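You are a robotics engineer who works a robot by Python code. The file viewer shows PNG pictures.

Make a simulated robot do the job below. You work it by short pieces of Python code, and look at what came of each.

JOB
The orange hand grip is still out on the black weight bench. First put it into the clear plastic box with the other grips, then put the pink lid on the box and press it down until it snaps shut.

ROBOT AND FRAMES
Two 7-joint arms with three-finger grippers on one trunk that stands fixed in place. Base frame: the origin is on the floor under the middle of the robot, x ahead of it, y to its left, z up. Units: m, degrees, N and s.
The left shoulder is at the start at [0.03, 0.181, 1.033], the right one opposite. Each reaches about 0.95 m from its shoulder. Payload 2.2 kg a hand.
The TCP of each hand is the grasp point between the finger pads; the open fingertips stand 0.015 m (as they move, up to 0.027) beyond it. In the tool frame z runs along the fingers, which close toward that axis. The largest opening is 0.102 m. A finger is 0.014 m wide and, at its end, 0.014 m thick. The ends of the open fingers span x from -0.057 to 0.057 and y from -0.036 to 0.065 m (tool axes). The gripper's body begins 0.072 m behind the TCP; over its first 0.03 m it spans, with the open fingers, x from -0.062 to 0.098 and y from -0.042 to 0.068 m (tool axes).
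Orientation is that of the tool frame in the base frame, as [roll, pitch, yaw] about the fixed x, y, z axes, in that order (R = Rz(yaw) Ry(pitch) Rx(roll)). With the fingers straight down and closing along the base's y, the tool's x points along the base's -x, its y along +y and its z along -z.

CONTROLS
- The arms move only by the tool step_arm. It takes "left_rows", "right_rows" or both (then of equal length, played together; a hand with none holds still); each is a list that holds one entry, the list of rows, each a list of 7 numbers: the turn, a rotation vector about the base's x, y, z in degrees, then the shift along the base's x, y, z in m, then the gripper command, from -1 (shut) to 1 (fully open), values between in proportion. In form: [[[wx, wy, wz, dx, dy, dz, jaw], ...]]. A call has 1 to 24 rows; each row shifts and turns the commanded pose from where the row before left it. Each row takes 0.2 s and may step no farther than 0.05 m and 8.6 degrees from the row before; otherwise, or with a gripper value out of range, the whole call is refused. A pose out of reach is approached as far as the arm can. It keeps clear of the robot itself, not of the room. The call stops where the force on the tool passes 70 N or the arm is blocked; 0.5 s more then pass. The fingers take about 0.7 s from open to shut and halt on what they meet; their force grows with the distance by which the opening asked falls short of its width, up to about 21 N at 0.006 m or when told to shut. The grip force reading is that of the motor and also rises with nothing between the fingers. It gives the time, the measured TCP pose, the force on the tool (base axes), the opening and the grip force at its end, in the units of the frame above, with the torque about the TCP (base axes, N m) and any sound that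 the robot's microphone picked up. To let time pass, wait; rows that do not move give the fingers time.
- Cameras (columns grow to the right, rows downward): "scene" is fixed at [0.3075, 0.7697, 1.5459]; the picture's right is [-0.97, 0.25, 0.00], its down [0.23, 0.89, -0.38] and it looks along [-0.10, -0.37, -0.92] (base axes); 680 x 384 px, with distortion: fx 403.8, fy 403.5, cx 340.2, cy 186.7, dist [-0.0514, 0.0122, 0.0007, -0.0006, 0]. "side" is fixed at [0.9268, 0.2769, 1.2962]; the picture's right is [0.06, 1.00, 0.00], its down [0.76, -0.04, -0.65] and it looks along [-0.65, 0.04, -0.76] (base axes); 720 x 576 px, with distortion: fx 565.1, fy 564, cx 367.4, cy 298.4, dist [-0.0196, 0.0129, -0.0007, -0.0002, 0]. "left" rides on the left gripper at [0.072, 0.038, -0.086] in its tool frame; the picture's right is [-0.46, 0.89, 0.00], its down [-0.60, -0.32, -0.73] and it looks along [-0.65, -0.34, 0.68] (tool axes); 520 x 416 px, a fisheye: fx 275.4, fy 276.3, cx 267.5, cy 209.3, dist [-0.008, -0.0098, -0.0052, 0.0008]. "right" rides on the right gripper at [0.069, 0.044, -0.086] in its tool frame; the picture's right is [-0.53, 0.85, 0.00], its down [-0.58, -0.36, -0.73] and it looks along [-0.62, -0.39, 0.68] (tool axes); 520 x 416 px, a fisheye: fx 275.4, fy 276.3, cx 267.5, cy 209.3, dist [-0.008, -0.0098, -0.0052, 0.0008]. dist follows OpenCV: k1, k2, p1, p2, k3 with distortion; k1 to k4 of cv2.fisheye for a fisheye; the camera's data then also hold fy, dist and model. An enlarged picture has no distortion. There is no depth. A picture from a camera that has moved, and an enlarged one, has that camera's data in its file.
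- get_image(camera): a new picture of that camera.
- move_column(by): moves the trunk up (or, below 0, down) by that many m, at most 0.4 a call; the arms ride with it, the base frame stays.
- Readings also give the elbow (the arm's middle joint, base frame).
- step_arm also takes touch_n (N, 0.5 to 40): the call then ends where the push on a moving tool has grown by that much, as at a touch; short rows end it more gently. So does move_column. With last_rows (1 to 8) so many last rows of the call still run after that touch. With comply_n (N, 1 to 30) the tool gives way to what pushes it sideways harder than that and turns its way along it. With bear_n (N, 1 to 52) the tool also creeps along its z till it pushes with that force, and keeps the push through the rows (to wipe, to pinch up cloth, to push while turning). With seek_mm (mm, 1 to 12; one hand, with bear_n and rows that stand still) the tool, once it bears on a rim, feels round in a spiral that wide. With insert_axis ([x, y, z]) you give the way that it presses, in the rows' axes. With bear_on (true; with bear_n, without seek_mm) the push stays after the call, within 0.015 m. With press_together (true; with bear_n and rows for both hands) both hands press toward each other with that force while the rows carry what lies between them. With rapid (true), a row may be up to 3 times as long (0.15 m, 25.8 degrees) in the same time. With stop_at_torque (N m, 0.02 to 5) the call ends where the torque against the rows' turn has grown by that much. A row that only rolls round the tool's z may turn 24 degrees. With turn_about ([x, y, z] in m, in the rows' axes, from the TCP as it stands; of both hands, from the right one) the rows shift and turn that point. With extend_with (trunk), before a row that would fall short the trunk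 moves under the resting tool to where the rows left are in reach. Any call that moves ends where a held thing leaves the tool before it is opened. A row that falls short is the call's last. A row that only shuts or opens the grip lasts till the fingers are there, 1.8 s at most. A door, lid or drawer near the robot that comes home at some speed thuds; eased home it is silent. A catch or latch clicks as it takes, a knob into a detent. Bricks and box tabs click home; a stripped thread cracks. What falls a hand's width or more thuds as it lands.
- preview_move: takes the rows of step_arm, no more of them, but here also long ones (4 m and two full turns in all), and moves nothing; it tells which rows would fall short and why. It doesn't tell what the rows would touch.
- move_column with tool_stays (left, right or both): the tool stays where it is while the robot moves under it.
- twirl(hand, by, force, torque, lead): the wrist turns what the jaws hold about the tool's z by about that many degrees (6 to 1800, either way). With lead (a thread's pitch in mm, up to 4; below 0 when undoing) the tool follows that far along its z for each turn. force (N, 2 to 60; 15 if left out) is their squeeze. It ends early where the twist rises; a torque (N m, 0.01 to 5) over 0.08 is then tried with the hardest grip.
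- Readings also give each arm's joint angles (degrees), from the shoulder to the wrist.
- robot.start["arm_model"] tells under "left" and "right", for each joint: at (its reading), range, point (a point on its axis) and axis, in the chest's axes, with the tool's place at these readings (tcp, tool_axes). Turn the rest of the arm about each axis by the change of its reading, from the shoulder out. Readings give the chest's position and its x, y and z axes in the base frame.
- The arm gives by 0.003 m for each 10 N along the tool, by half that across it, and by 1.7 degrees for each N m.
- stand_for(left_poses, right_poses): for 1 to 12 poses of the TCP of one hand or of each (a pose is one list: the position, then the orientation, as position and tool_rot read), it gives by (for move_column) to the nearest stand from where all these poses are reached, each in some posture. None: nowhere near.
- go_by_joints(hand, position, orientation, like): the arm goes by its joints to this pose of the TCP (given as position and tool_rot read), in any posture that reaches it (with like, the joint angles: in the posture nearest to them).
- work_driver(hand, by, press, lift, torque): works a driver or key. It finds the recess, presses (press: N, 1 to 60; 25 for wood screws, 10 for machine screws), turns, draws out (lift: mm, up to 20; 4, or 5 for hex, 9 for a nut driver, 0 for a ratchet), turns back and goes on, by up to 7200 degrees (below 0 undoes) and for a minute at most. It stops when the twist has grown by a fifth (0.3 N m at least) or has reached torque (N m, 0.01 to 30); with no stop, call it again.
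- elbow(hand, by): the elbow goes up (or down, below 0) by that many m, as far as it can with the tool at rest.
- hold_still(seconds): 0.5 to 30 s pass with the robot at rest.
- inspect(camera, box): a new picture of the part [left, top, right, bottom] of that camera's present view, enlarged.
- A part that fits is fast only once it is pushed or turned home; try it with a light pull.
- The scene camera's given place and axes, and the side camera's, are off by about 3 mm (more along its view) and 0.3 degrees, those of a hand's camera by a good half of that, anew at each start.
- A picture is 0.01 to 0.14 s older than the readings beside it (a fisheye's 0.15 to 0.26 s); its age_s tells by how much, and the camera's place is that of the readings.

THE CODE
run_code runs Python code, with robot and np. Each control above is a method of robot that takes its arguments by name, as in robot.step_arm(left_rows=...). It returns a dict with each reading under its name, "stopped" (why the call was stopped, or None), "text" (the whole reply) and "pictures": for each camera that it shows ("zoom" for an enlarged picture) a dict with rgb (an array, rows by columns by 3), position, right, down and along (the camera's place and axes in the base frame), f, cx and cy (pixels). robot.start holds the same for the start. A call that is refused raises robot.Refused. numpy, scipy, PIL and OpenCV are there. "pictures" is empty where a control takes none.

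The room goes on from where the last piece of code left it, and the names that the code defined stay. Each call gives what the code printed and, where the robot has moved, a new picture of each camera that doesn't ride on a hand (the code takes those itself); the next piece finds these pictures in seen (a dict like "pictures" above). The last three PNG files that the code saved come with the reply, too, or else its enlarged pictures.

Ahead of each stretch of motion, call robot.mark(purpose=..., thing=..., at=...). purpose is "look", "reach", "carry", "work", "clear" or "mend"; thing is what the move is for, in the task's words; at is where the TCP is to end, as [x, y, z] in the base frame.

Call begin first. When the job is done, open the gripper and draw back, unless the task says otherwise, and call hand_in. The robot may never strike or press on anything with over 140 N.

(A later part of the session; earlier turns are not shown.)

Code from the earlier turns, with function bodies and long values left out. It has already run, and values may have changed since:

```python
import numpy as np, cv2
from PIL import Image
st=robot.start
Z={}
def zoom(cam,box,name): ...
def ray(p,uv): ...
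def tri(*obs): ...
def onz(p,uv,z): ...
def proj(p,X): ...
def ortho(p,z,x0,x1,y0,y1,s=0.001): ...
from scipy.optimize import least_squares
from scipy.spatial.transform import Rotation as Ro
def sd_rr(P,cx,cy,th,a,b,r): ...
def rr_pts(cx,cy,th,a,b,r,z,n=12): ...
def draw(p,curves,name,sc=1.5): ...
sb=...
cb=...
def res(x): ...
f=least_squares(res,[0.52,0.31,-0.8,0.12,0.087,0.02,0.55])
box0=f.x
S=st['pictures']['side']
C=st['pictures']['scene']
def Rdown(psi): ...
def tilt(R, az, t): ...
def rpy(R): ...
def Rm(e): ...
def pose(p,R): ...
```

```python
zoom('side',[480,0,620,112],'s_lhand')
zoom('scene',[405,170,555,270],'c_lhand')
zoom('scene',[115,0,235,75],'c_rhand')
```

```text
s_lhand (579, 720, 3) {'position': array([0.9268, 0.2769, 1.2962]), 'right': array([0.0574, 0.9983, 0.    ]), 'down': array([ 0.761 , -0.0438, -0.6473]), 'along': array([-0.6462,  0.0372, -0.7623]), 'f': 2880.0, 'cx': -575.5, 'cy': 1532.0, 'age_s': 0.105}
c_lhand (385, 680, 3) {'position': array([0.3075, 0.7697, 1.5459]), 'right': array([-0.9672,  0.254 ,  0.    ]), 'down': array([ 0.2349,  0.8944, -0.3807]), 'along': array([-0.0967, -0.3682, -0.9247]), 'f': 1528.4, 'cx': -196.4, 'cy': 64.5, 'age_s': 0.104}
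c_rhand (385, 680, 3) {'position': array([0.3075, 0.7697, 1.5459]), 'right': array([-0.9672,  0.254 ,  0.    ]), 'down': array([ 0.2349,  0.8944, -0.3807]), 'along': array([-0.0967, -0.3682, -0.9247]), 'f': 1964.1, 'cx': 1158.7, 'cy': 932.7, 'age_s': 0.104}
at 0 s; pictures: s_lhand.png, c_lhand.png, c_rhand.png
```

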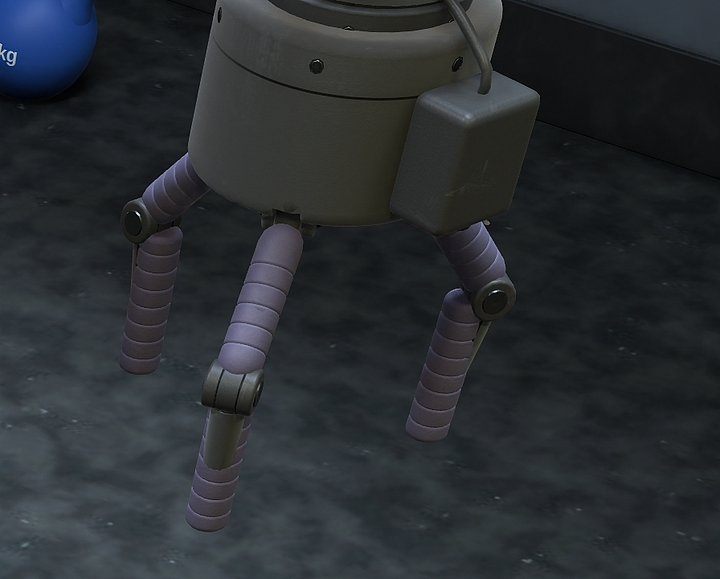

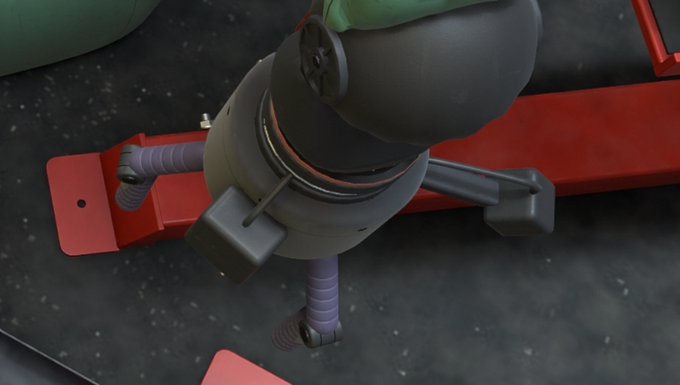

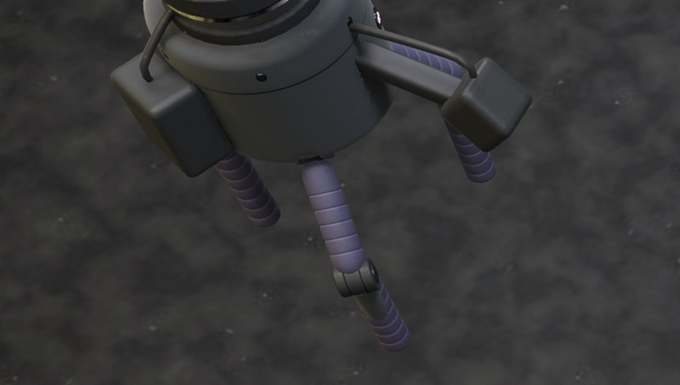

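```python
CAM={'s':0,'c':1,'l':2,'r':3}
def corr(name,cp,p=None):
    p=Z[name] if p is None else p
    c=cp[CAM[name[0]]];A=np.stack([p['right'],p['down'],p['along']],1)
    B=A@Ro.from_rotvec(c[3:]).as_matrix()
    q=dict(p);q['position']=np.array(p['position'])+A@c[:3];q['right'],q['down'],q['along']=B.T
    return q
def pink_outline(name,excl=None,thr=22):
    im=Z[name]['rgb'].astype(float);m=((im[...,0]-im[...,1]>thr)&(im[...,2]-im[...,1]>6)).astype(np.uint8)
    m=cv2.morphologyEx(m,cv2.MORPH_CLOSE,np.ones((5,5),np.uint8))
    cs,_=cv2.findContours(m,cv2.RETR_EXTERNAL,cv2.CHAIN_APPROX_NONE);c=max(cs,key=cv2.contourArea)
    h=cv2.convexHull(c);P=c[:,0].astype(float)
    H,W=m.shape
    keep=np.array([abs(cv2.pointPolygonTest(h,(float(u),float(v)),True))<1.5 and 2<u<W-3 and 2<v<H-3 for u,v in P])
    P=P[keep]
    if excl: P=P[~excl(P)]
    return P[np.linspace(0,len(P)-1,60).astype(int)]
def sd_hull(P,Q):
    from scipy.spatial import ConvexHull
    E=ConvexHull(Q).equations
    return (P@E[:,:2].T+E[:,2]).max(1)
LO={'s_lid':pink_outline('s_lid',lambda P:(P[:,0]<260)&(P[:,1]>300)),'c_lid':pink_outline('c_lid'),'l_lid':pink_outline('l_lid')}
BO={'s_box':np.array(sb,float),'c_box':np.array(cb,float),'l_box':np.array([(59,405),(66,416),(140,431),(230,445),(365,425),(410,345),(456,262),(452,240),(90,297),(120,203)],float),
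    'r_box':np.array([(31,382),(36,403),(50,410),(140,432),(160,430),(178,413),(484,3),(182,3)],float)}
PT=[{'s_grip':(289,284),'c_grip':(331,143.5),'l_grip':(180,27)},{'s_grip':(299,273),'c_grip':(344,150)},{'s_grip':(173,262),'c_grip':(338,73),'l_grip':(30,28)},
    {'s_lid':(358,267.5),'c_lid':(332,192),'l_lid':(229,321)},
    {'s_box':(301,408.5),'c_box':(304,196),'r_box':(114,322)},{'s_box':(399,252),'r_box':(184,147.5),'l_box':(245,179)},{'s_box':(412,260),'r_box':(193.5,150)},
    {'s_box':(246,470),'c_box':(272,176),'r_box':(81,373)}]
X0=[tri(*[(Z[k],uv) for k,uv in o.items()])[0] for o in PT]
def tips(pos,R,r=0.057,z=0.013):
    return np.array([np.array(pos)+R@np.array([r*np.cos(a),r*np.sin(a),z]) for a in np.radians([90,210,330])])
TL=tips(st['left_position'],Rm(st['left_tool_rot']));TR=tips(st['right_position'],Rm(st['right_tool_rot']))
for k,T in [('s_lhand',TL),('c_lhand',TL),('s_rhand',TR),('c_rhand',TR)]: print(k,proj(Z[k],T).round(1).tolist())
KN=[('s_lhand',TL[0],(427,430)),('s_lhand',TL[1],(208,520)),('s_lhand',TL[2],(140,364)),('c_lhand',TL[0],(285,337)),('c_lhand',TL[1],(129,198)),('s_rhand',TR[0],(539,415)),('s_rhand',TR[1],(263,533)),('c_rhand',TR[0],(396,340)),('c_rhand',TR[1],(266,216)),('c_rhand',TR[2],(482,172))]
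def unpack(x): return x[:24].reshape(4,6),x[24:31],x[31:40],x[40:].reshape(-1,3)
def lidQ(l): return np.concatenate([rr_pts(*l[:7]),rr_pts(l[0],l[1],l[2],l[3]-l[8],l[4]-l[8],l[5]-l[8],l[6]-l[7])])
def boxQ(b): return np.concatenate([rr_pts(*b),rr_pts(*b[:6],b[6]-0.003)])
def resBA(x):
    cp,b,l,X=unpack(x);R=[]
    R.append((cp/np.array([[.003,.003,.005]+[.005]*3]*2+[[.0017,.0017,.0025]+[.003]*3]*2)).ravel())
    for o,P in zip(PT,X):
        for k,uv in o.items(): R.append((proj(corr(k,cp),P)[0]-uv)/1.5)
    for k,P,uv in KN: R.append((proj(corr(k,cp),P)[0]-uv)/3)
    for k,P in LO.items(): R.append(sd_hull(P,proj(corr(k,cp),lidQ(l)))/2)
    for k,P in BO.items(): R.append(sd_hull(P,proj(corr(k,cp),boxQ(b)))/1.5)
    return np.concatenate(R)
x0=np.concatenate([np.zeros(24),box0,[0.327,0.549,-0.76,0.13,0.09,0.025,0.455,0.013,0.001],np.ravel(X0)])
f=least_squares(resBA,x0,x_scale=0.003,loss='soft_l1');xBA=f.x
CP,BOX,LID,XP=unpack(f.x)
print(CP,'\nbox',BOX,np.degrees(BOX[2]),'\nlid',LID,np.degrees(LID[2]),'\n',XP,np.sqrt(np.mean(f.fun**2)))
print(f.fun[:90].round(1))
cov=np.linalg.inv(f.jac.T@f.jac);print(np.sqrt(np.diag(cov))[24:40])
for k,n in [('s_lid_near','a'),('l_lid','b')]:
    Q=lidQ(LID);draw(corr(k,CP),[Q[:48],Q[48:],rr_pts(*BOX)],n)
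draw(corr('s_box',CP),[rr_pts(*BOX)],'c')
```

```text
s_lhand [[429.8, 433.1], [213.0, 519.0], [146.3, 366.4]]
c_lhand [[275.2, 326.8], [123.5, 191.1], [303.9, 144.8]]
s_rhand [[534.3, 413.4], [261.9, 531.2], [324.4, 326.2]]
c_rhand [[398.9, 331.3], [272.8, 210.3], [483.5, 168.7]]
[[-0.0007 -0.0001 -0.001  -0.0004  0.0011  0.0024]
 [ 0.0004 -0.0028  0.0075  0.0012 -0.0024  0.0022]
 [-0.0015  0.0002 -0.0013  0.0019 -0.0035  0.0008]
 [-0.0009  0.0003 -0.0003  0.0004 -0.0013  0.0001]] 
box [ 0.5145  0.3127 -0.7647  0.1287  0.0875  0.0313  0.5461] -43.81229137482299 
lid [ 0.3285  0.546  -0.7844  0.1318  0.0914  0.0324  0.4534  0.0115 -0.0006] -44.943879168384115 
 [[ 0.0102  0.7311  0.4637]
 [ 0.0038  0.7366  0.4631]
 [-0.0095  0.6935  0.4592]
 [ 0.3288  0.546   0.4574]
 [ 0.5547  0.2789  0.4683]
 [ 0.4681  0.3382  0.4754]
 [ 0.4738  0.3449  0.4758]
 [ 0.5829  0.2475  0.4575]] 0.8326814992141006
[-0.2 -0.  -0.2 -0.1  0.2  0.5  0.1 -0.9  1.5  0.2 -0.5  0.4 -0.9  0.1
 -0.5  0.6 -1.2  0.3 -0.5  0.2 -0.1  0.1 -0.4  0.   0.3  0.  -0.2 -0.3
 -0.1 -0.1  0.1  0.1  0.1 -0.2  0.3  0.1 -0.4 -0.8  0.  -0.1  0.1  0.
 -0.  -0.4  0.2 -0.1  1.  -0.7 -0.   0.1 -2.6  2.   0.1  0.1 -0.1 -0.1
 -0.1  0.1 -0.1  0.1  0.1 -0.1  0.1  0.  -1.1 -0.1 -0.7 -1.5 -0.7  0.4
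  0.2 -0.8  0.5  0.3 -0.4 -0.3  0.3  0.4 -1.4 -0.2  0.  -0.1 -0.  -0.9
  1.  -0.1 -0.3  0.5  0.2 -0.3]
[0.0008 0.0008 0.0042 0.0006 0.0005 0.0017 0.0013 0.0009 0.0009 0.0029
 0.0007 0.0005 0.0012 0.0016 0.0014 0.0007]
at 0 s; pictures: a.png, b.png, c.png
```

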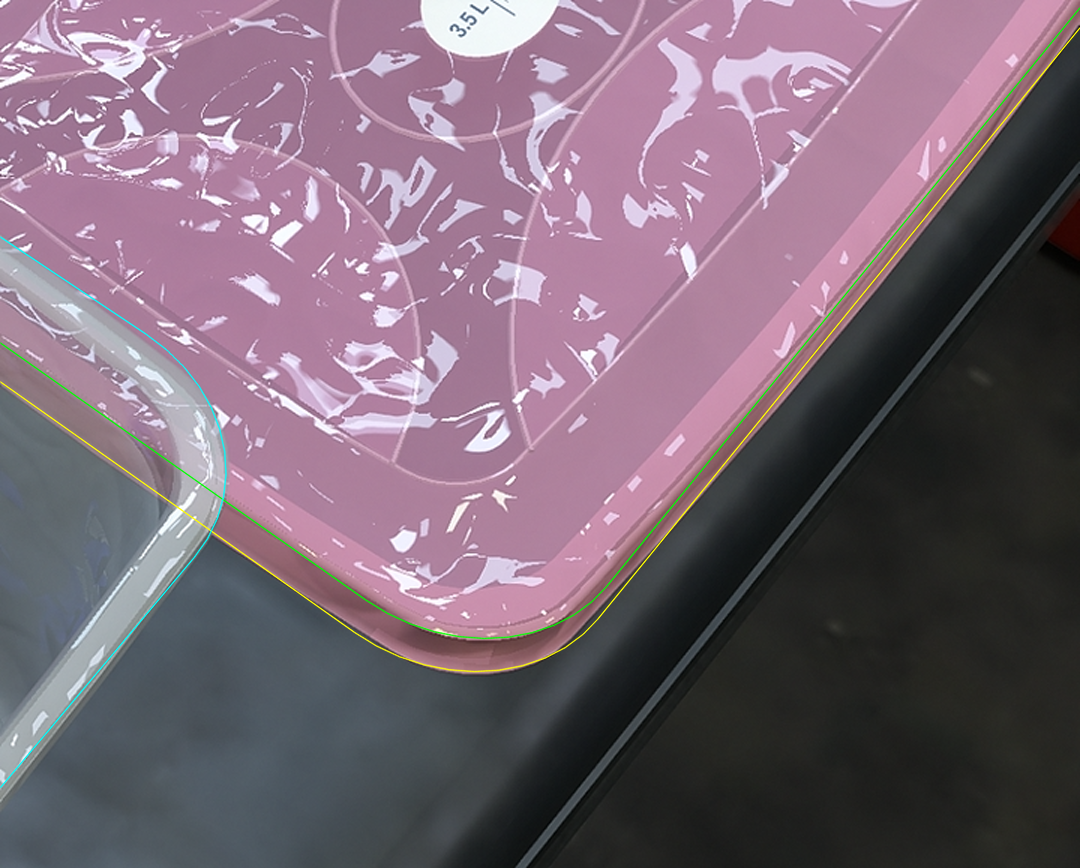

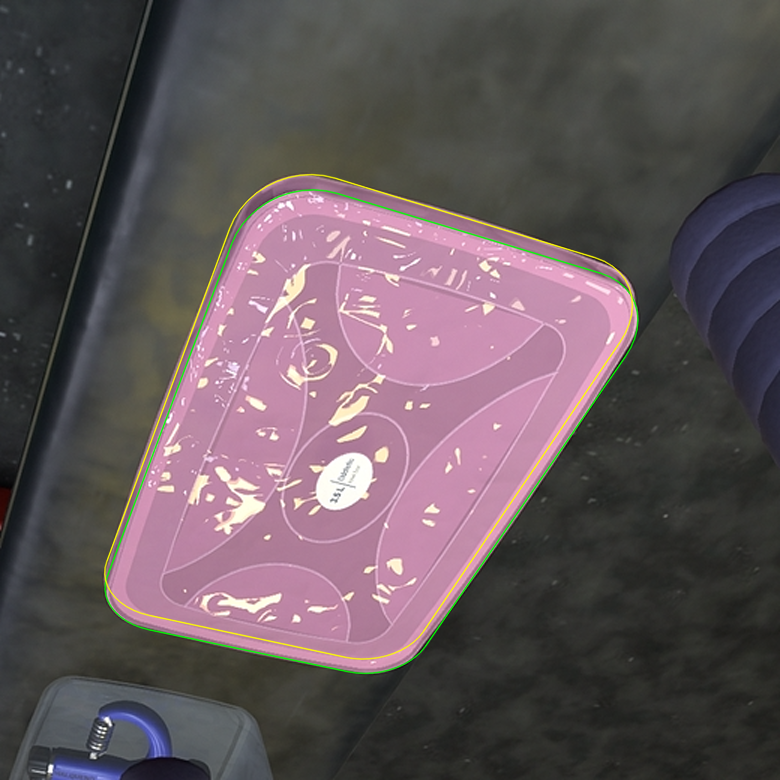

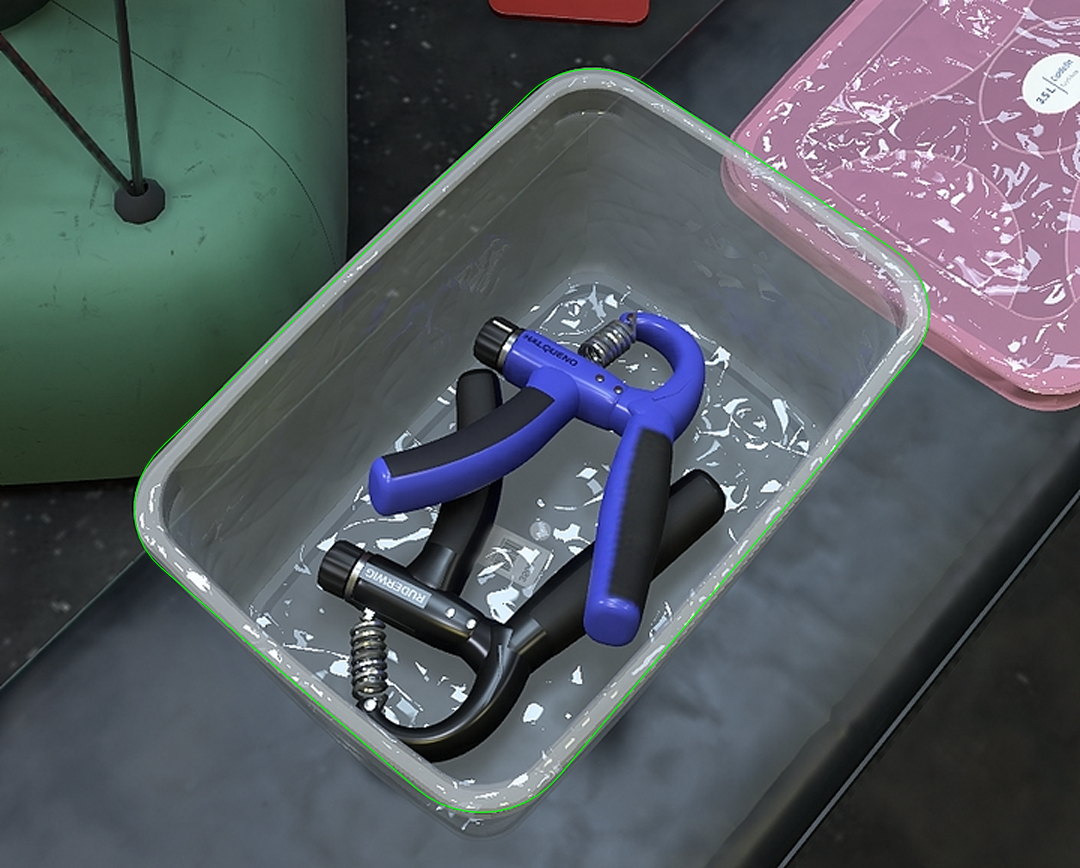

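```python
def grid(o,x1,y1,s,step=0.02):
    H,W=o.shape[:2]
    for x in np.arange(np.ceil((x1-H*s)/step)*step,x1,step):
        r=int(round((x1-x)/s));cv2.line(o,(0,r),(W,r),(120,120,0),1);cv2.putText(o,'x%.2f'%x,(2,r-2),0,0.4,(255,255,0))
    for y in np.arange(np.ceil((y1-W*s)/step)*step,y1,step):
        c=int(round((y1-y)/s));cv2.line(o,(c,0),(c,H),(120,120,0),1);cv2.putText(o,'y%.2f'%y,(c+2,12),0,0.4,(255,255,0))
    return o
s=0.00025
og=ortho(corr('c_grip',CP),0.453,-0.06,0.13,0.66,0.87,s)
Image.fromarray(grid(og.copy(),0.13,0.87,s)).save('a.png')
ob=ortho(corr('c_box',CP),0.475,0.36,0.68,0.16,0.47,0.0004).copy()
Q=rr_pts(*BOX);cv2.polylines(ob,[np.stack([(0.47-Q[:,1])/0.0004,(0.68-Q[:,0])/0.0004],1).astype(np.int32)],True,(0,255,0))
Image.fromarray(grid(ob.copy(),0.68,0.47,0.0004)).save('b.png')
for n,a,b in [('blue short end',(256,324),(335,150)),('blue long end',(407,415),(277,250)),('blue knob',(328,227),(437,187)),('blue spring top',(419,212),(462,247)),('black knob',(224,378),(327,149)),('black long end',(470,326),(378,292)),('label floor',(348,372),(352,222))]:
    print(n,*tri((corr('s_box',CP),a),(corr('c_box',CP),b)))
for n,a,b in [('short end',(470,461),(213,262)),('long end',(585,312),(374,343)),('knob',(222,375),(247,109))]:
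    print(n,*tri((corr('s_grip',CP),a),(corr('c_grip',CP),b)))
```

```text
blue short end [0.5174 0.2558 0.4944] [np.float64(0.00023355717290563142), np.float64(0.00023355717290561323)]
blue long end [0.5756 0.3331 0.4975] [np.float64(0.0006417368009736004), np.float64(0.0006417368009733571)]
blue knob [0.4431 0.2987 0.4651] [np.float64(0.0002614812355718629), np.float64(0.00026148123557192046)]
blue spring top [0.4326 0.3542 0.4574] [np.float64(0.0008047391144964744), np.float64(0.0008047391144964774)]
black knob [0.5311 0.2364 0.4599] [np.float64(0.0003468552302041878), np.float64(0.0003468552302042262)]
black long end [0.5082 0.3759 0.4585] [np.float64(0.0007238174840076951), np.float64(0.0007238174840075967)]
label floor [0.5237 0.3043 0.4447] [np.float64(0.0014849122304845183), np.float64(0.0014849122304845309)]
short end [0.0965 0.7754 0.454 ] [np.float64(0.00014337782997593475), np.float64(0.00014337782997596196)]
long end [0.0234 0.84   0.456 ] [np.float64(0.0004937421521533644), np.float64(0.0004937421521535425)]
knob [0.0483 0.6989 0.4545] [np.float64(0.000967956184465454), np.float64(0.0009679561844656686)]
at 0 s; pictures: a.png, b.png
```

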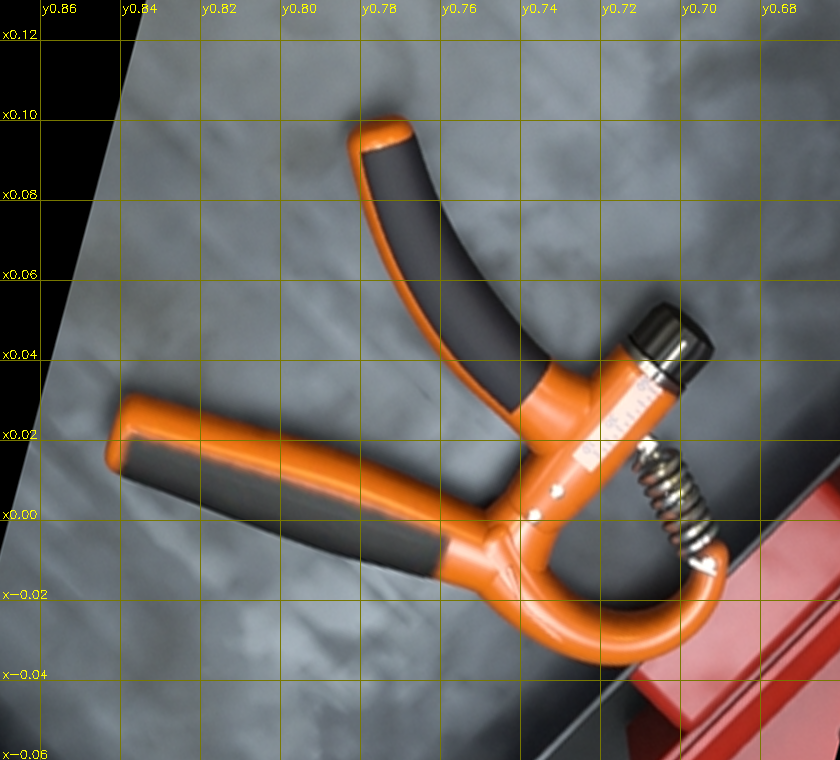

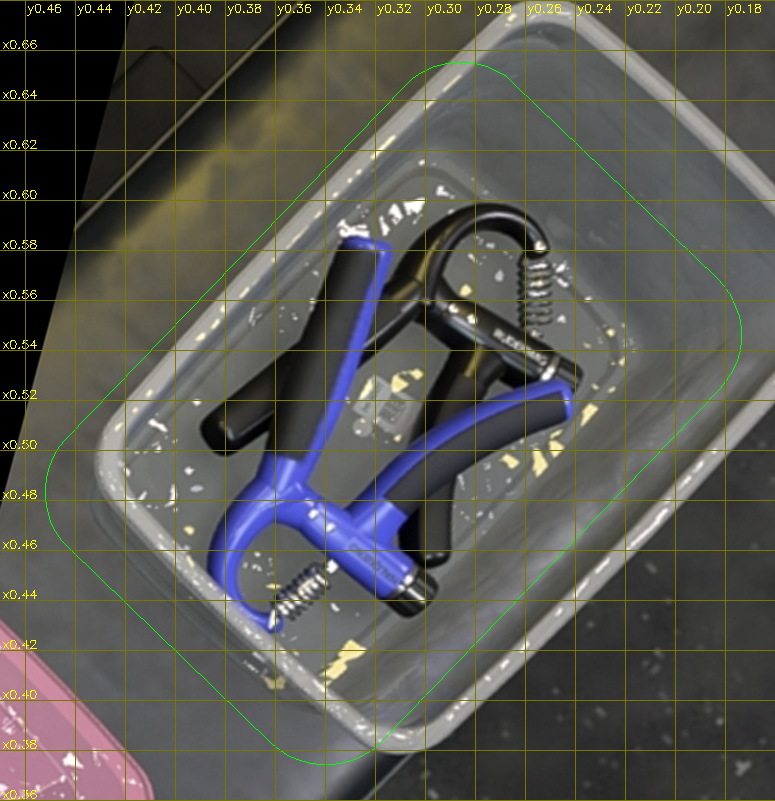

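```python
def chain(pts,rs,step=0.003):
    out=[]
    for (p,r),(q,s_) in zip(zip(pts[:-1],rs[:-1]),zip(pts[1:],rs[1:])):
        n=max(2,int(np.linalg.norm(np.subtract(q,p))/step)+1)
        for t in np.linspace(0,1,n): out.append([*(np.array(p)*(1-t)+np.array(q)*t),0.4545,r*(1-t)+s_*t])
    return np.array(out)
SK=np.concatenate([chain([(0.020,0.833),(0.006,0.792),(-0.007,0.748)],[0.0105,0.011,0.009]),
 chain([(0.093,0.774),(0.07,0.767),(0.05,0.754),(0.024,0.728)],[0.009,0.0095,0.0095,0.009]),
 chain([(0.043,0.703),(0.0,0.738)],[0.0095,0.008]),
 chain([(-0.008,0.743),(-0.023,0.733),(-0.0295,0.716),(-0.025,0.70),(-0.011,0.693)],[0.008,0.007,0.0065,0.006,0.005]),
 chain([(-0.005,0.696),(0.015,0.706)],[0.006,0.006])])
COM=(SK[:,:3]*SK[:,3:]**2).sum(0)/(SK[:,3]**2).sum();print('com',COM)
LM=np.array([[0.0965,0.7754,0.4545],[0.0234,0.84,0.4545],[0.0483,0.6989,0.4545],[-0.0095,0.6935,0.4545]])
def kab(A,B):
    R,e=Ro.align_vectors(B-B.mean(0),A-A.mean(0));print('fit',e);return R.apply(SK[:,:3]-A.mean(0))+B.mean(0),R
BL,Rb=kab(LM,np.array([[0.5174,0.2558,0.4944],[0.5756,0.3331,0.4975],[0.4431,0.2987,0.4635],[0.4326,0.3542,0.453]]))
BK,_=kab(LM[1:],np.array([[0.5065,0.378,0.456],[0.5311,0.2364,0.456],[0.5829,0.2475,0.455]]))
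print('blue normal',Rb.apply([0,0,1]))
OB=np.concatenate([BL,BK]);OR=np.tile(SK[:,3],2)
from scipy.optimize import linprog
def rest(cx,cy,yaw):
    L=Ro.from_euler('z',yaw,degrees=True).apply(SK[:,:3]-COM)[:,:2]*0.985;P=L+[cx,cy]
    d2=((P[:,None]-OB[None,:,:2])**2).sum(2);rr=(SK[:,3][:,None]+OR[None])**2
    h=np.where(d2<rr,OB[None,:,2]+np.sqrt(np.maximum(rr-d2,0)),0).max(1);h=np.maximum(h,0.445+SK[:,3])
    A=np.c_[np.ones(len(L)),L];r=linprog([1,0,0],A_ub=-A,b_ub=-h,bounds=[(None,None)]*3)
    z=A@r.x;w=np.sort(-r.ineqlin.marginals)[::-1][:3]
    wall=(-sd_rr(P,*BOX[:6])-0.007-(0.546-z)*0.11-SK[:,3]).min()
    return r.x,(z+SK[:,3]).max(),w,wall
out=[]
ub=np.array([np.cos(BOX[2]),np.sin(BOX[2])]);vb=np.array([-ub[1],ub[0]])
for yaw in list(range(-130,-59,10))+list(range(50,121,10)):
    for du in np.arange(-0.03,0.031,0.01):
        for dv in np.arange(-0.02,0.021,0.01):
            c=BOX[:2]+du*ub+dv*vb;x,top,w,wall=rest(*c,yaw)
            if wall<0.007: continue
            xs=np.array([rest(c[0]+a,c[1]+b,yaw)[0] for a,b in [(.004,0),(-.004,0),(0,.004),(0,-.004)]])
            out.append((np.abs(xs[:,1:]-x[1:]).max(),yaw,du,dv,*x,top,w[2],wall))
out.sort()
for o in out[:25]: print(np.array(o))
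```

```text
com [0.0204 0.7574 0.4545]
fit 0.003200574677133838
fit 0.003828821988403712
blue normal [-0.2788  0.1586  0.9472]
[   0.0049 -110.       -0.03      0.01      0.4949    0.3708   -0.1734
    0.5358    0.1636    0.0076]
[   0.0056 -120.       -0.02      0.02      0.4991    0.3537   -0.1726
    0.5389    0.1826    0.0092]
[ 0.0059 60.     -0.02   -0.02    0.4949  0.2646 -0.1382  0.5207  0.2386
  0.011 ]
[ 0.0061 60.     -0.01   -0.02    0.498   0.2728 -0.1318  0.5241  0.2219
  0.0119]
[   0.0065 -110.       -0.01      0.01      0.5017    0.3235   -0.1498
    0.5387    0.0608    0.0187]
[   0.0071 -120.       -0.01      0.02      0.5027    0.3347   -0.1591
    0.5407    0.1574    0.0097]
[ 0.0073 70.     -0.02   -0.02    0.4947  0.2543 -0.1447  0.5195  0.2356
  0.0115]
[ 0.0075 60.      0.     -0.02    0.501   0.2802 -0.1266  0.5275  0.1602
  0.0122]
[   0.0078 -100.       -0.02      0.01      0.499     0.3208   -0.1319
    0.5347    0.0184    0.0158]
[ 0.0079 60.     -0.02   -0.01    0.4956  0.2723 -0.12    0.5217  0.2182
  0.0102]
[ 0.0091 70.     -0.01   -0.02    0.4978  0.2623 -0.1396  0.5227  0.1704
  0.0118]
[   0.0106 -120.       -0.03      0.01      0.4948    0.3804   -0.195
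    0.5371    0.2402    0.0092]
[   0.0112 -110.       -0.02      0.02      0.4993    0.3453   -0.153
    0.5379    0.02      0.0175]
[   0.0119 -110.       -0.01      0.02      0.5027    0.3316   -0.1416
    0.54      0.0681    0.0177]
[   0.0123 -120.        0.        0.02      0.5055    0.353    -0.1655
    0.545     0.2364    0.0099]
[ 0.0126 80.     -0.02   -0.01    0.4959  0.2692 -0.1532  0.523   0.0695
  0.0103]
[ 0.0128 70.      0.01   -0.02    0.5044  0.2795 -0.1404  0.5303  0.0351
  0.0124]
[ 0.0132 60.     -0.01   -0.01    0.4987  0.2836 -0.1158  0.5254  0.0765
  0.0106]
[ 0.0134 90.     -0.01    0.      0.501   0.294  -0.1592  0.5307  0.2236
  0.0108]
[   0.0136 -120.       -0.02      0.01      0.4984    0.3662   -0.1806
    0.5393    0.0731    0.0113]
[ 0.0136 70.     -0.02   -0.01    0.4957  0.267  -0.1329  0.5205  0.1082
  0.0153]
[ 0.014  70.      0.     -0.02    0.5005  0.2638 -0.1277  0.525   0.1546
  0.0121]
[   0.0145 -110.       -0.02      0.01      0.4985    0.3478   -0.1566
    0.5373    0.166     0.0182]
[ 0.0154 70.     -0.01   -0.01    0.4992  0.2817 -0.1408  0.5252  0.0727
  0.0167]
[   0.0157 -120.       -0.03      0.02      0.4958    0.3566   -0.1759
    0.5358    0.0952    0.0088]
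at 0 s; pictures: none, as the robot has not moved
```

```python
from scipy.spatial.transform import Slerp
from scipy.interpolate import PchipInterpolator
last=st;JAW={'left':1.0,'right':1.0}
def P_(h): return np.array(last[h+'_position'],float)
def R_(h): return Rm(last[h+'_tool_rot'])
def show(r,hands=('left','right')):
    print('stopped:',r['stopped'],'t',r['clock'])
    for h in hands: print(h,r[h+'_position'],r[h+'_tool_rot'],'F',r[h+'_force'],'T',r[h+'_torque'],'open',r[h+'_opening'],r[h+'_gripper_force'],'q',r[h+'_joint angles'])
    ex={k:v for k,v in r.items() if k not in st}
    if ex: print(ex)
def plan(h,wps,n,R1=None,jaw=None,ease=True,p0=None,R0=None,rspan=(0,1),jspan=(0,0.7)):
    p0=P_(h) if p0 is None else p0;R0=R_(h) if R0 is None else R0
    W=np.array([p0]+[np.array(w,float) for w in wps]);d=np.r_[0,np.cumsum(np.linalg.norm(np.diff(W,axis=0),axis=1)+1e-9)]
    t=np.linspace(0,1,n+1)
    if ease:
        v=np.minimum(1,np.minimum(np.arange(n)+0.6,n-np.arange(n)-0.4)/max(1,n/4));t=np.r_[0,np.cumsum(v)]/v.sum()
    P=PchipInterpolator(d/d[-1],W)(t)
    rv=np.zeros(3) if R1 is None else Ro.from_matrix(R1@R0.T).as_rotvec(degrees=True)
    tr=np.clip((t-rspan[0])/(rspan[1]-rspan[0]),0,1);tj=np.clip((t-jspan[0])/(jspan[1]-jspan[0]),0,1)
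    j1=JAW[h] if jaw is None else jaw
    return [[*map(float,rv*(tr[i+1]-tr[i])),*map(float,P[i+1]-P[i]),float(JAW[h]+(j1-JAW[h])*tj[i+1])] for i in range(n)]
def run(left=None,right=None,quiet=False,**kw):
    global last
    a={}
    if left is not None: a['left_rows']=[left]
    if right is not None: a['right_rows']=[right]
    r=robot.step_arm(**a,**kw);last=r
    if left is not None: JAW['left']=left[-1][6]
    if right is not None: JAW['right']=right[-1][6]
    if not quiet: show(r,[h for h,x in (('left',left),('right',right)) if x is not None])
    return r
nG=np.array([np.cos(np.radians(-17.5)),np.sin(np.radians(-17.5)),0])
G=np.array([0.0015,0.776,0.4735])-0.006*nG;RG=Rdown(102.5)
im=og.copy()
for r,c in [(0.034,(0,255,0)),(0.024,(255,0,255))]:
    for T in tips(G,RG,r): cv2.circle(im,(int((0.87-T[1])/s),int((0.13-T[0])/s)),28,c,1)
Image.fromarray(im).save('a.png')
robot.mark(purpose='reach',thing='orange hand grip',at=[float(v) for v in G])
last=robot.move_column(by=-0.112);show(last);print(last['trunk travel left (down, up)'])
rows=plan('left',[G+[0,0,0.055]],9,RG,0.08)
pv=robot.preview_move(left_rows=[rows+[[0,0,0,0,0,-0.056,0.08]]]);print(pv['text'])
```

```text
stopped: None t 1.9
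left [0.0394, 0.6089, 0.6979] [-180.0, -0.1, -180.0] F [0.5, 0.5, 0.5] T [0.02, -0.02, 0.05] open 0.1 0.0 q [88.8, 6.0, 11.6, 113.6, -0.9, 28.7, -88.1]
right [0.4909, 0.0496, 0.7253] [180.0, 0.0, 180.0] F [0.0, 0.1, -0.3] T [-0.02, 0.02, 0.04] open 0.0994 0.0 q [-26.3, 36.1, 21.5, 88.3, -25.2, 46.0, 45.8]
[-0.005, 0.535]
every row is in reach
at 2 s; pictures: scene, side, a.png
```

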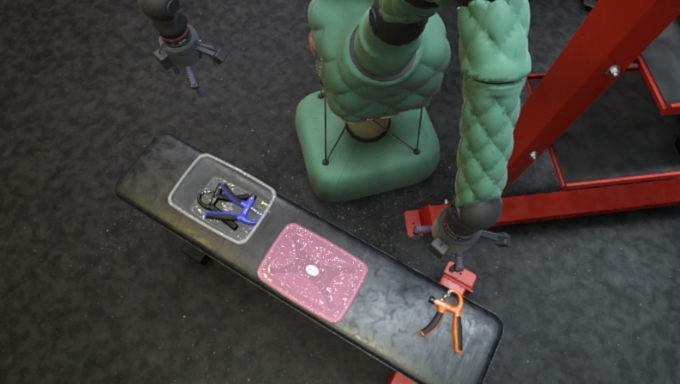

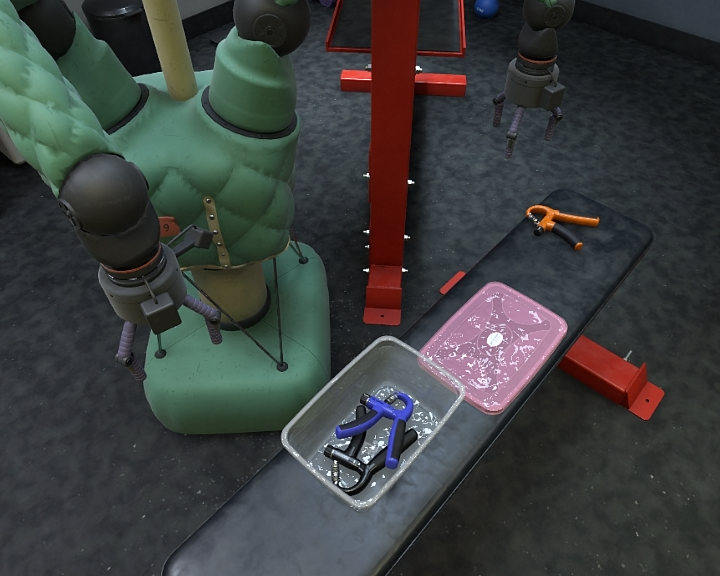

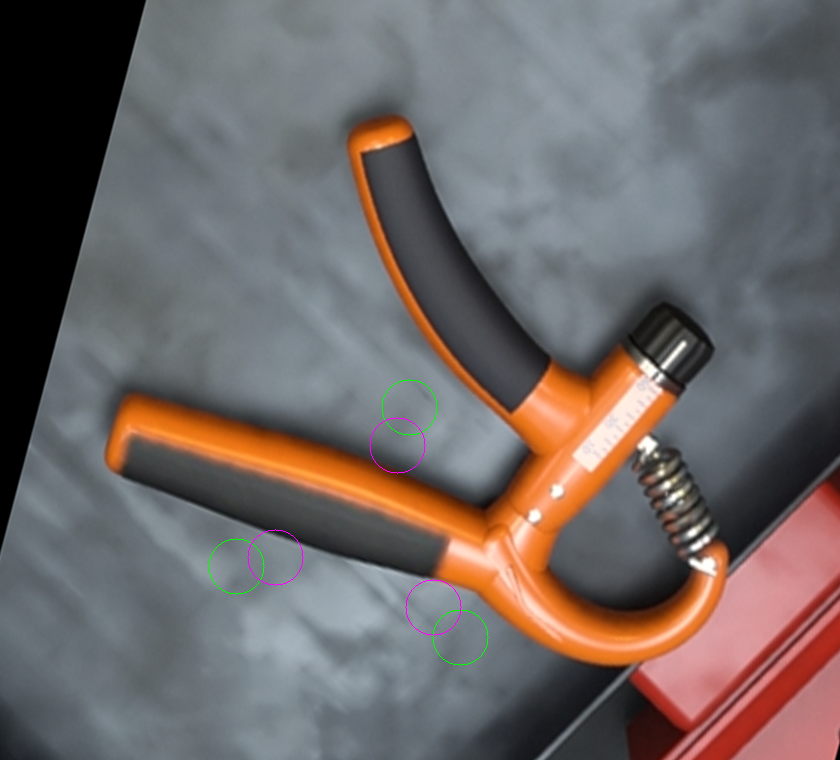

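```python
def snap(cam,name,save=True):
    r=robot.get_image(camera=cam);p=r['pictures'][cam];Z[name]=p
    if save: Image.fromarray(p['rgb']).save(name+'.png')
    return p
snap('left','l_1',False);snap('right','r_1',False)
G=G+[-0.0005,0.0015,0]
run(left=plan('left',[G+[0,0,0.045]],9,RG,0.1))
snap('left','l_2',False)
zoom('side',[490,130,630,265],'s_pre')
T=tips(G,RG,0.0345,0.019);Tn=tips(P_('left'),R_('left'),0.007+last['left_opening']/2,0.026)
zoom('left',[150,40,390,280],'l_pre')
draw(corr('l_pre',CP),[XP[0],XP[1],XP[2],*T,*Tn],'a',1.8)
draw(corr('s_pre',CP),[XP[0],XP[1],XP[2],*T,*Tn],'b',1.3)
```

```text
stopped: None t 4.9
left [-0.0055, 0.7784, 0.519] [179.9, -0.1, -167.4] F [-0.7, 0.0, 0.6] T [-0.02, 0.02, 0.0] open 0.0537 0.0 q [93.4, 47.1, 7.0, 70.2, 1.9, 35.4, -82.2]
{"left joints allow a turn about the tool's z of": [90.0, -250.0]}
s_pre (579, 720, 3) {'position': array([0.9268, 0.2769, 1.2962]), 'right': array([0.0574, 0.9983, 0.    ]), 'down': array([ 0.761 , -0.0438, -0.6473]), 'along': array([-0.6462,  0.0372, -0.7623]), 'f': 2405.6, 'cx': -462.9, 'cy': 721.0, 'age_s': 0.068}
l_pre (520, 520, 3) {'position': array([-0.0845,  0.7982,  0.6041]), 'right': array([0.2612, 0.9653, 0.0008]), 'down': array([ 0.6613, -0.1796,  0.7283]), 'along': array([ 0.7031, -0.1898, -0.6852]), 'f': 473.4, 'cx': 253.4, 'cy': 376.6, 'age_s': 0.171}
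at 5 s; pictures: scene, side, l_pre.png, a.png, b.png
```

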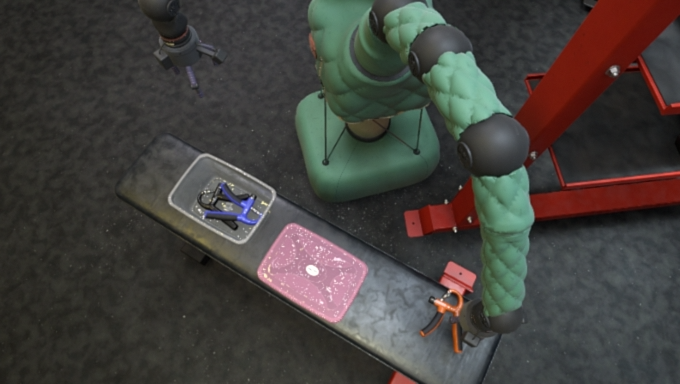

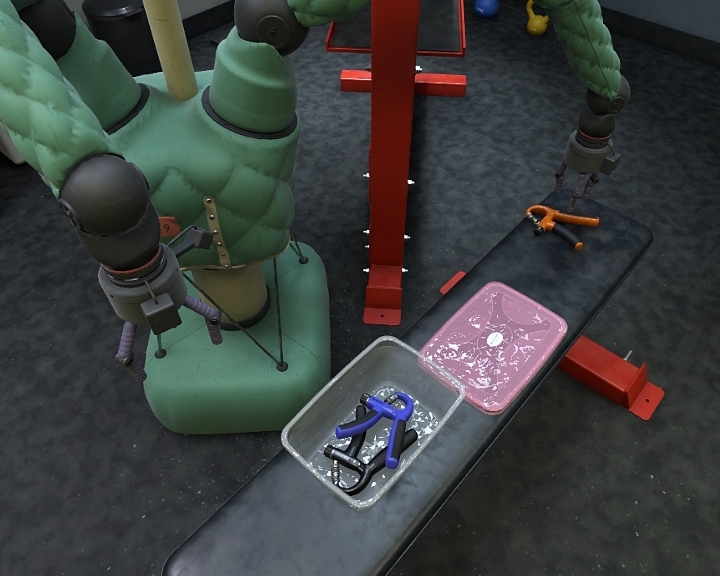

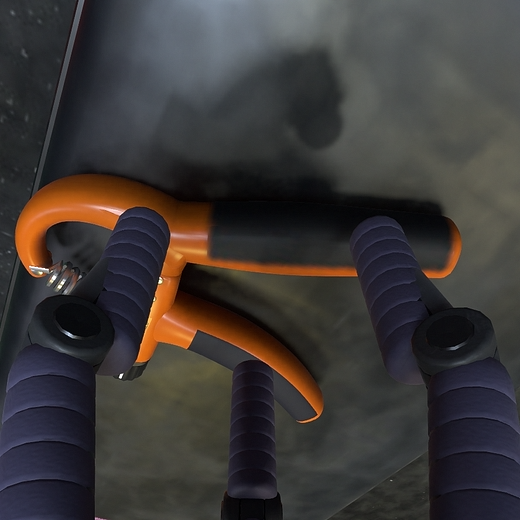

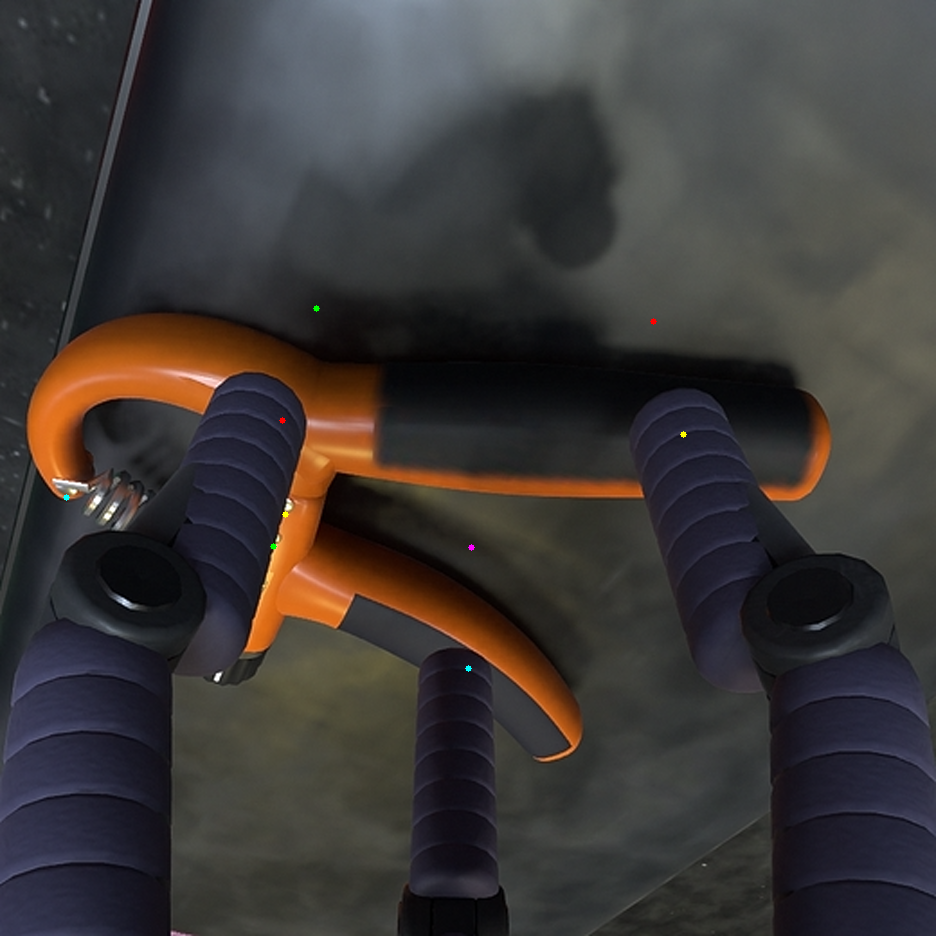

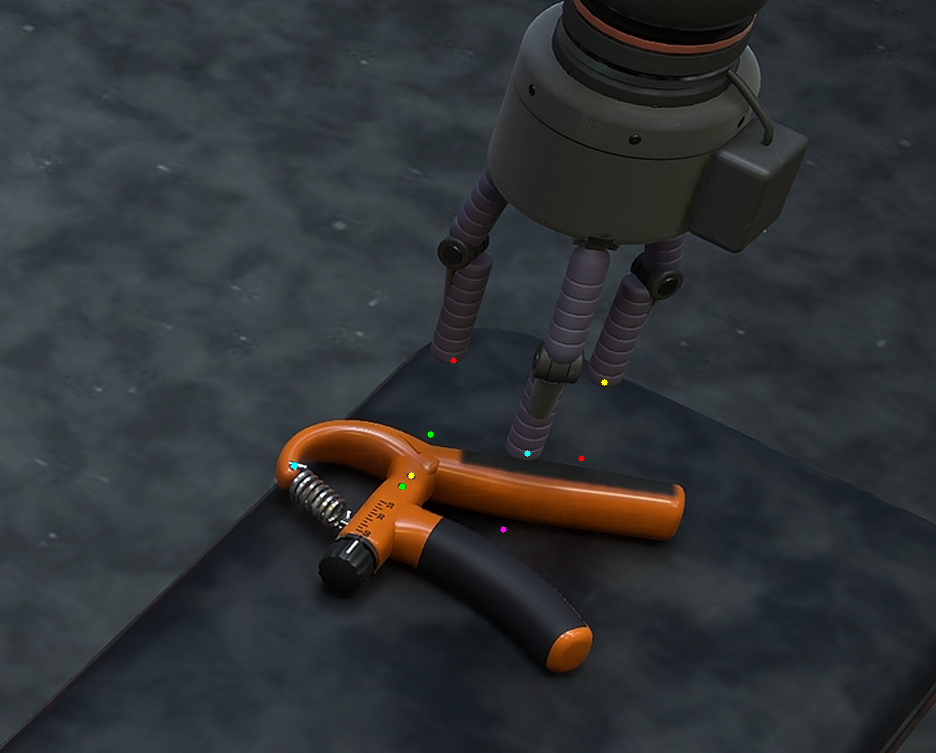

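```python
r=run(left=plan('left',[G+[0,0,0.0005]],5,RG),touch_n=6)
if r['stopped'] is None:
    r=run(left=[[0,0,0,0,0,0,-0.25],[0,0,0,0,0,0,-1]])
zoom('side',[490,150,630,265],'s_g');zoom('left',[120,40,420,300],'l_g')
```

```text
stopped: None t 7.2
left [-0.0047, 0.78, 0.4762] [-179.8, 0.2, -167.3] F [-0.7, 0.1, -0.2] T [0.0, 0.03, 0.02] open 0.0537 0.2 q [93.3, 53.3, 6.9, 65.1, 2.7, 34.7, -82.8]
{"left joints allow a turn about the tool's z of": [90.0, -250.0]}
stopped: None t 8.7
left [-0.0049, 0.7802, 0.4731] [-179.7, 0.1, -167.3] F [-0.5, 0.6, -0.3] T [0.01, -0.01, 0.01] open 0.03 21.0 q [93.3, 53.5, 6.9, 64.8, 2.5, 34.9, -82.6]
{'left_mean force': [0.18, -0.32, -0.08], 'right_mean force': [0.31, 0.03, -0.04], "left joints allow a turn about the tool's z of": [90.0, -250.0]}
s_g (579, 720, 3) {'position': array([0.9268, 0.2769, 1.2962]), 'right': array([0.0574, 0.9983, 0.    ]), 'down': array([ 0.761 , -0.0438, -0.6473]), 'along': array([-0.6462,  0.0372, -0.7623]), 'f': 2825.0, 'cx': -606.2, 'cy': 745.9, 'age_s': 0.095}
l_g (520, 520, 3) {'position': array([-0.083 ,  0.8006,  0.5598]), 'right': array([ 0.2608,  0.9654, -0.0037]), 'down': array([ 0.6558, -0.1743,  0.7345]), 'along': array([ 0.7084, -0.1939, -0.6786]), 'f': 358.3, 'cx': 254.0, 'cy': 337.7, 'age_s': 0.164}
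at 9 s; pictures: scene, side, s_g.png, l_g.png
```

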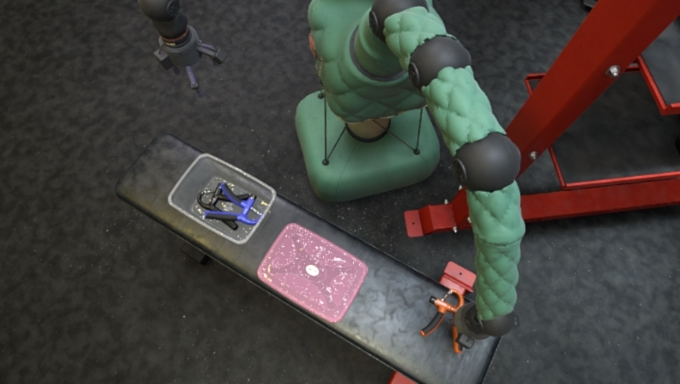

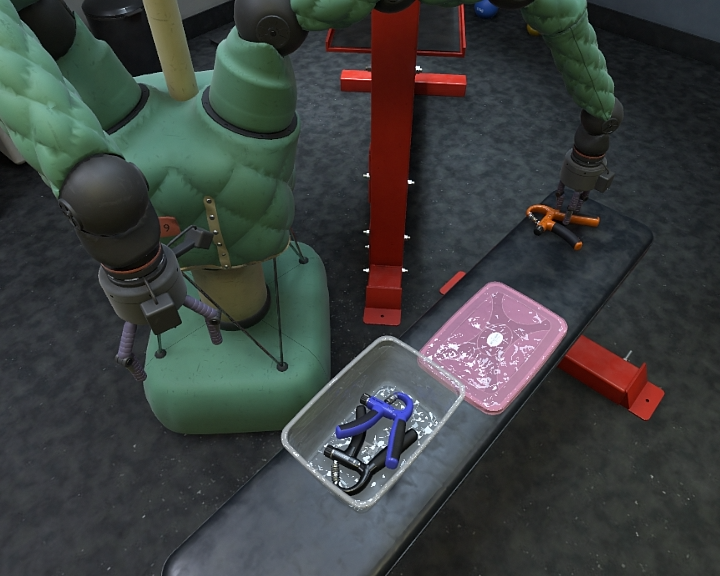

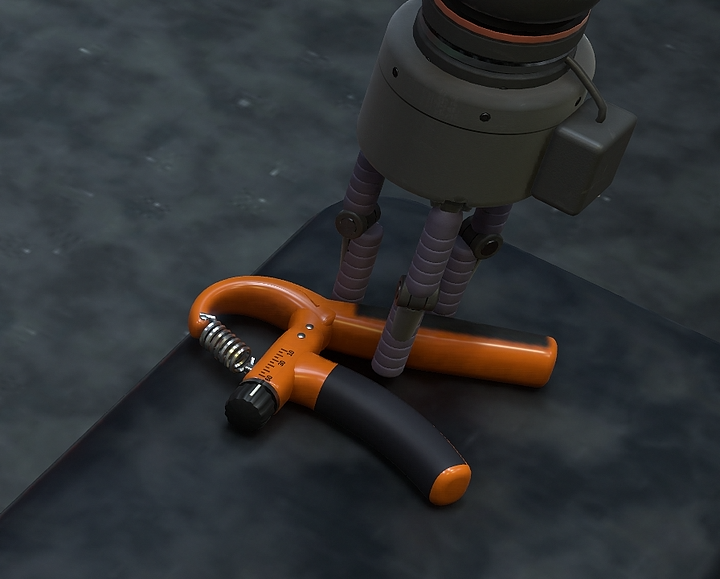

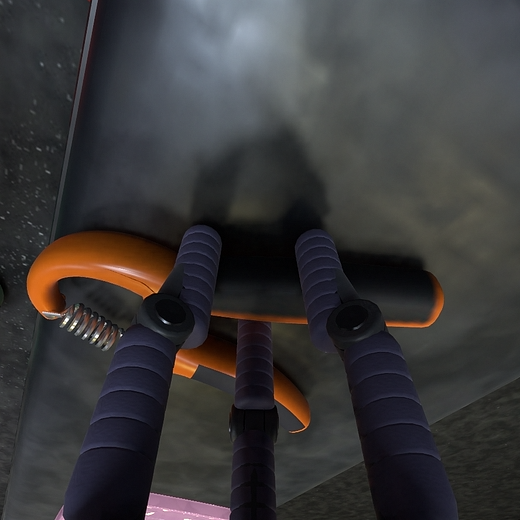

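```python
Pg,Rg=P_('left'),R_('left')
sg=corr('s_g',CP);s0=corr('s_grip',CP)
A=np.array([onz(s0,uv,0.456) for uv in [(470,461),(585,312),(222,375),(299,273),(176,264)]])
B=np.array([onz(sg,uv,0.456) for uv in [(450,485),(549,361),(245,414),(309,327),(206,318)]])
print(B-A)
Rk,_=Ro.align_vectors(B-B.mean(0),A-A.mean(0));print(Rk.as_rotvec(degrees=True))
SKg=Rk.apply(SK[:,:3]-A.mean(0))+B.mean(0);COMg=Rk.apply(COM-A.mean(0))+B.mean(0)
SKt=(SKg-Pg)@Rg
def place(yaw,du,dv):
    c=BOX[:2]+du*ub+dv*vb;x,top,w,wall=rest(*c,yaw)
    n=np.array([-x[1],-x[2],1]);n/=np.linalg.norm(n);ax=np.cross([0,0,1],n)
    Rt=Ro.from_rotvec(ax/np.linalg.norm(ax)*np.arccos(n[2]))*Ro.from_euler('z',yaw,degrees=True)*Rk.inv()
    Pp=np.array([*c,x[0]])+Rt.apply(Pg-COMg);Rp=Rt.as_matrix()@Rg
    def wl(T,r): return (-sd_rr(T,*BOX[:6])-0.007-np.maximum(0.546-T[:,2],0)*0.11-r)
    T=tips(Pp,Rp,0.032,0.02);K=tips(Pp,Rp,0.044,-0.018)
    ob=[(np.linalg.norm(OB-t,axis=1)-OR-0.007).min() for t in T]
    print(yaw,du,dv,'top',round(top,4),w.round(2),'wall',round(wall,4),'tipwall',wl(T,0.007),'knuckle',wl(K,0.009),K[:,2],'tip-obst',np.round(ob,4))
    return Pp,Rp
for a in [(70,-0.018,-0.017),(65,-0.018,-0.012),(70,-0.02,-0.012),(90,-0.01,0),(65,-0.015,-0.015)]: place(*a)
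Pp,Rp=place(65,-0.017,-0.013);print(Pp,rpy(Rp))
im=ob.copy()
for q,r in zip(SKt@Rp.T+Pp,SK[:,3]): cv2.circle(im,(int((0.47-q[1])/0.0004),int((0.68-q[0])/0.0004)),int(r/0.0004),(255,140,0),1)
for q in tips(Pp,Rp,0.032,0.02): cv2.circle(im,(int((0.47-q[1])/0.0004),int((0.68-q[0])/0.0004)),17,(255,0,255),2)
Image.fromarray(im).save('a.png')
Pa=Pp+[0,0,0.095]
rows=plan('left',[Pg+[0.003,-0.003,0.04],Pg+[0.08,-0.06,0.115],Pa+[-0.1,0.12,0.025],Pa],24,Rp,rspan=(0.08,0.95))
print(np.linalg.norm(np.array(rows)[:,3:6],axis=1).max(),robot.preview_move(left_rows=[rows])['text'])
```

```text
[[-0.0009 -0.0006  0.    ]
 [-0.0002  0.0002  0.    ]
 [-0.0001  0.0005  0.    ]
 [-0.001   0.0005  0.    ]
 [-0.0019  0.0008 -0.    ]]
[ 0.     -0.     -0.4321]
70 -0.018 -0.017 top 0.5203 [0.49 0.31 0.2 ] wall 0.0146 tipwall [-0.0009  0.0508  0.007 ] knuckle [-0.0093  0.0618  0.0014] [0.5137 0.5275 0.5352] tip-obst [0.0053 0.0034 0.0217]
65 -0.018 -0.012 top 0.5212 [0.47 0.32 0.21] wall 0.015 tipwall [0.0075 0.0572 0.0104] knuckle [-0.0006  0.0676  0.0033] [0.5125 0.5286 0.5333] tip-obst [0.0032 0.0068 0.0189]
70 -0.02 -0.012 top 0.5193 [0.46 0.29 0.25] wall 0.0154 tipwall [0.0042 0.0558 0.0119] knuckle [-0.0047  0.0658  0.0059] [0.5132 0.5274 0.5341] tip-obst [0.0034 0.0061 0.0173]
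90 -0.01 0 top 0.5307 [0.39 0.39 0.22] wall 0.0108 tipwall [0.0078 0.0636 0.0341] knuckle [-0.0038  0.0668  0.0322] [0.5225 0.5306 0.5465] tip-obst [0.0152 0.0111 0.0019]
65 -0.015 -0.015 top 0.5221 [0.52 0.29 0.19] wall 0.018 tipwall [0.0046 0.0543 0.0075] knuckle [-0.0035  0.0648  0.0005] [0.5131 0.5292 0.5343] tip-obst [0.0029 0.0049 0.0211]
65 -0.017 -0.013 top 0.5216 [0.49 0.31 0.2 ] wall 0.016 tipwall [0.0066 0.0562 0.0094] knuckle [-0.0015  0.0667  0.0024] [0.5127 0.5288 0.5338] tip-obst [0.003  0.0062 0.0197]
[0.4587 0.3039 0.5079] [-163.6137   -3.7614 -102.3855]
0.042827606318125884 every row is in reach
at 9 s; pictures: scene, side, a.png
```

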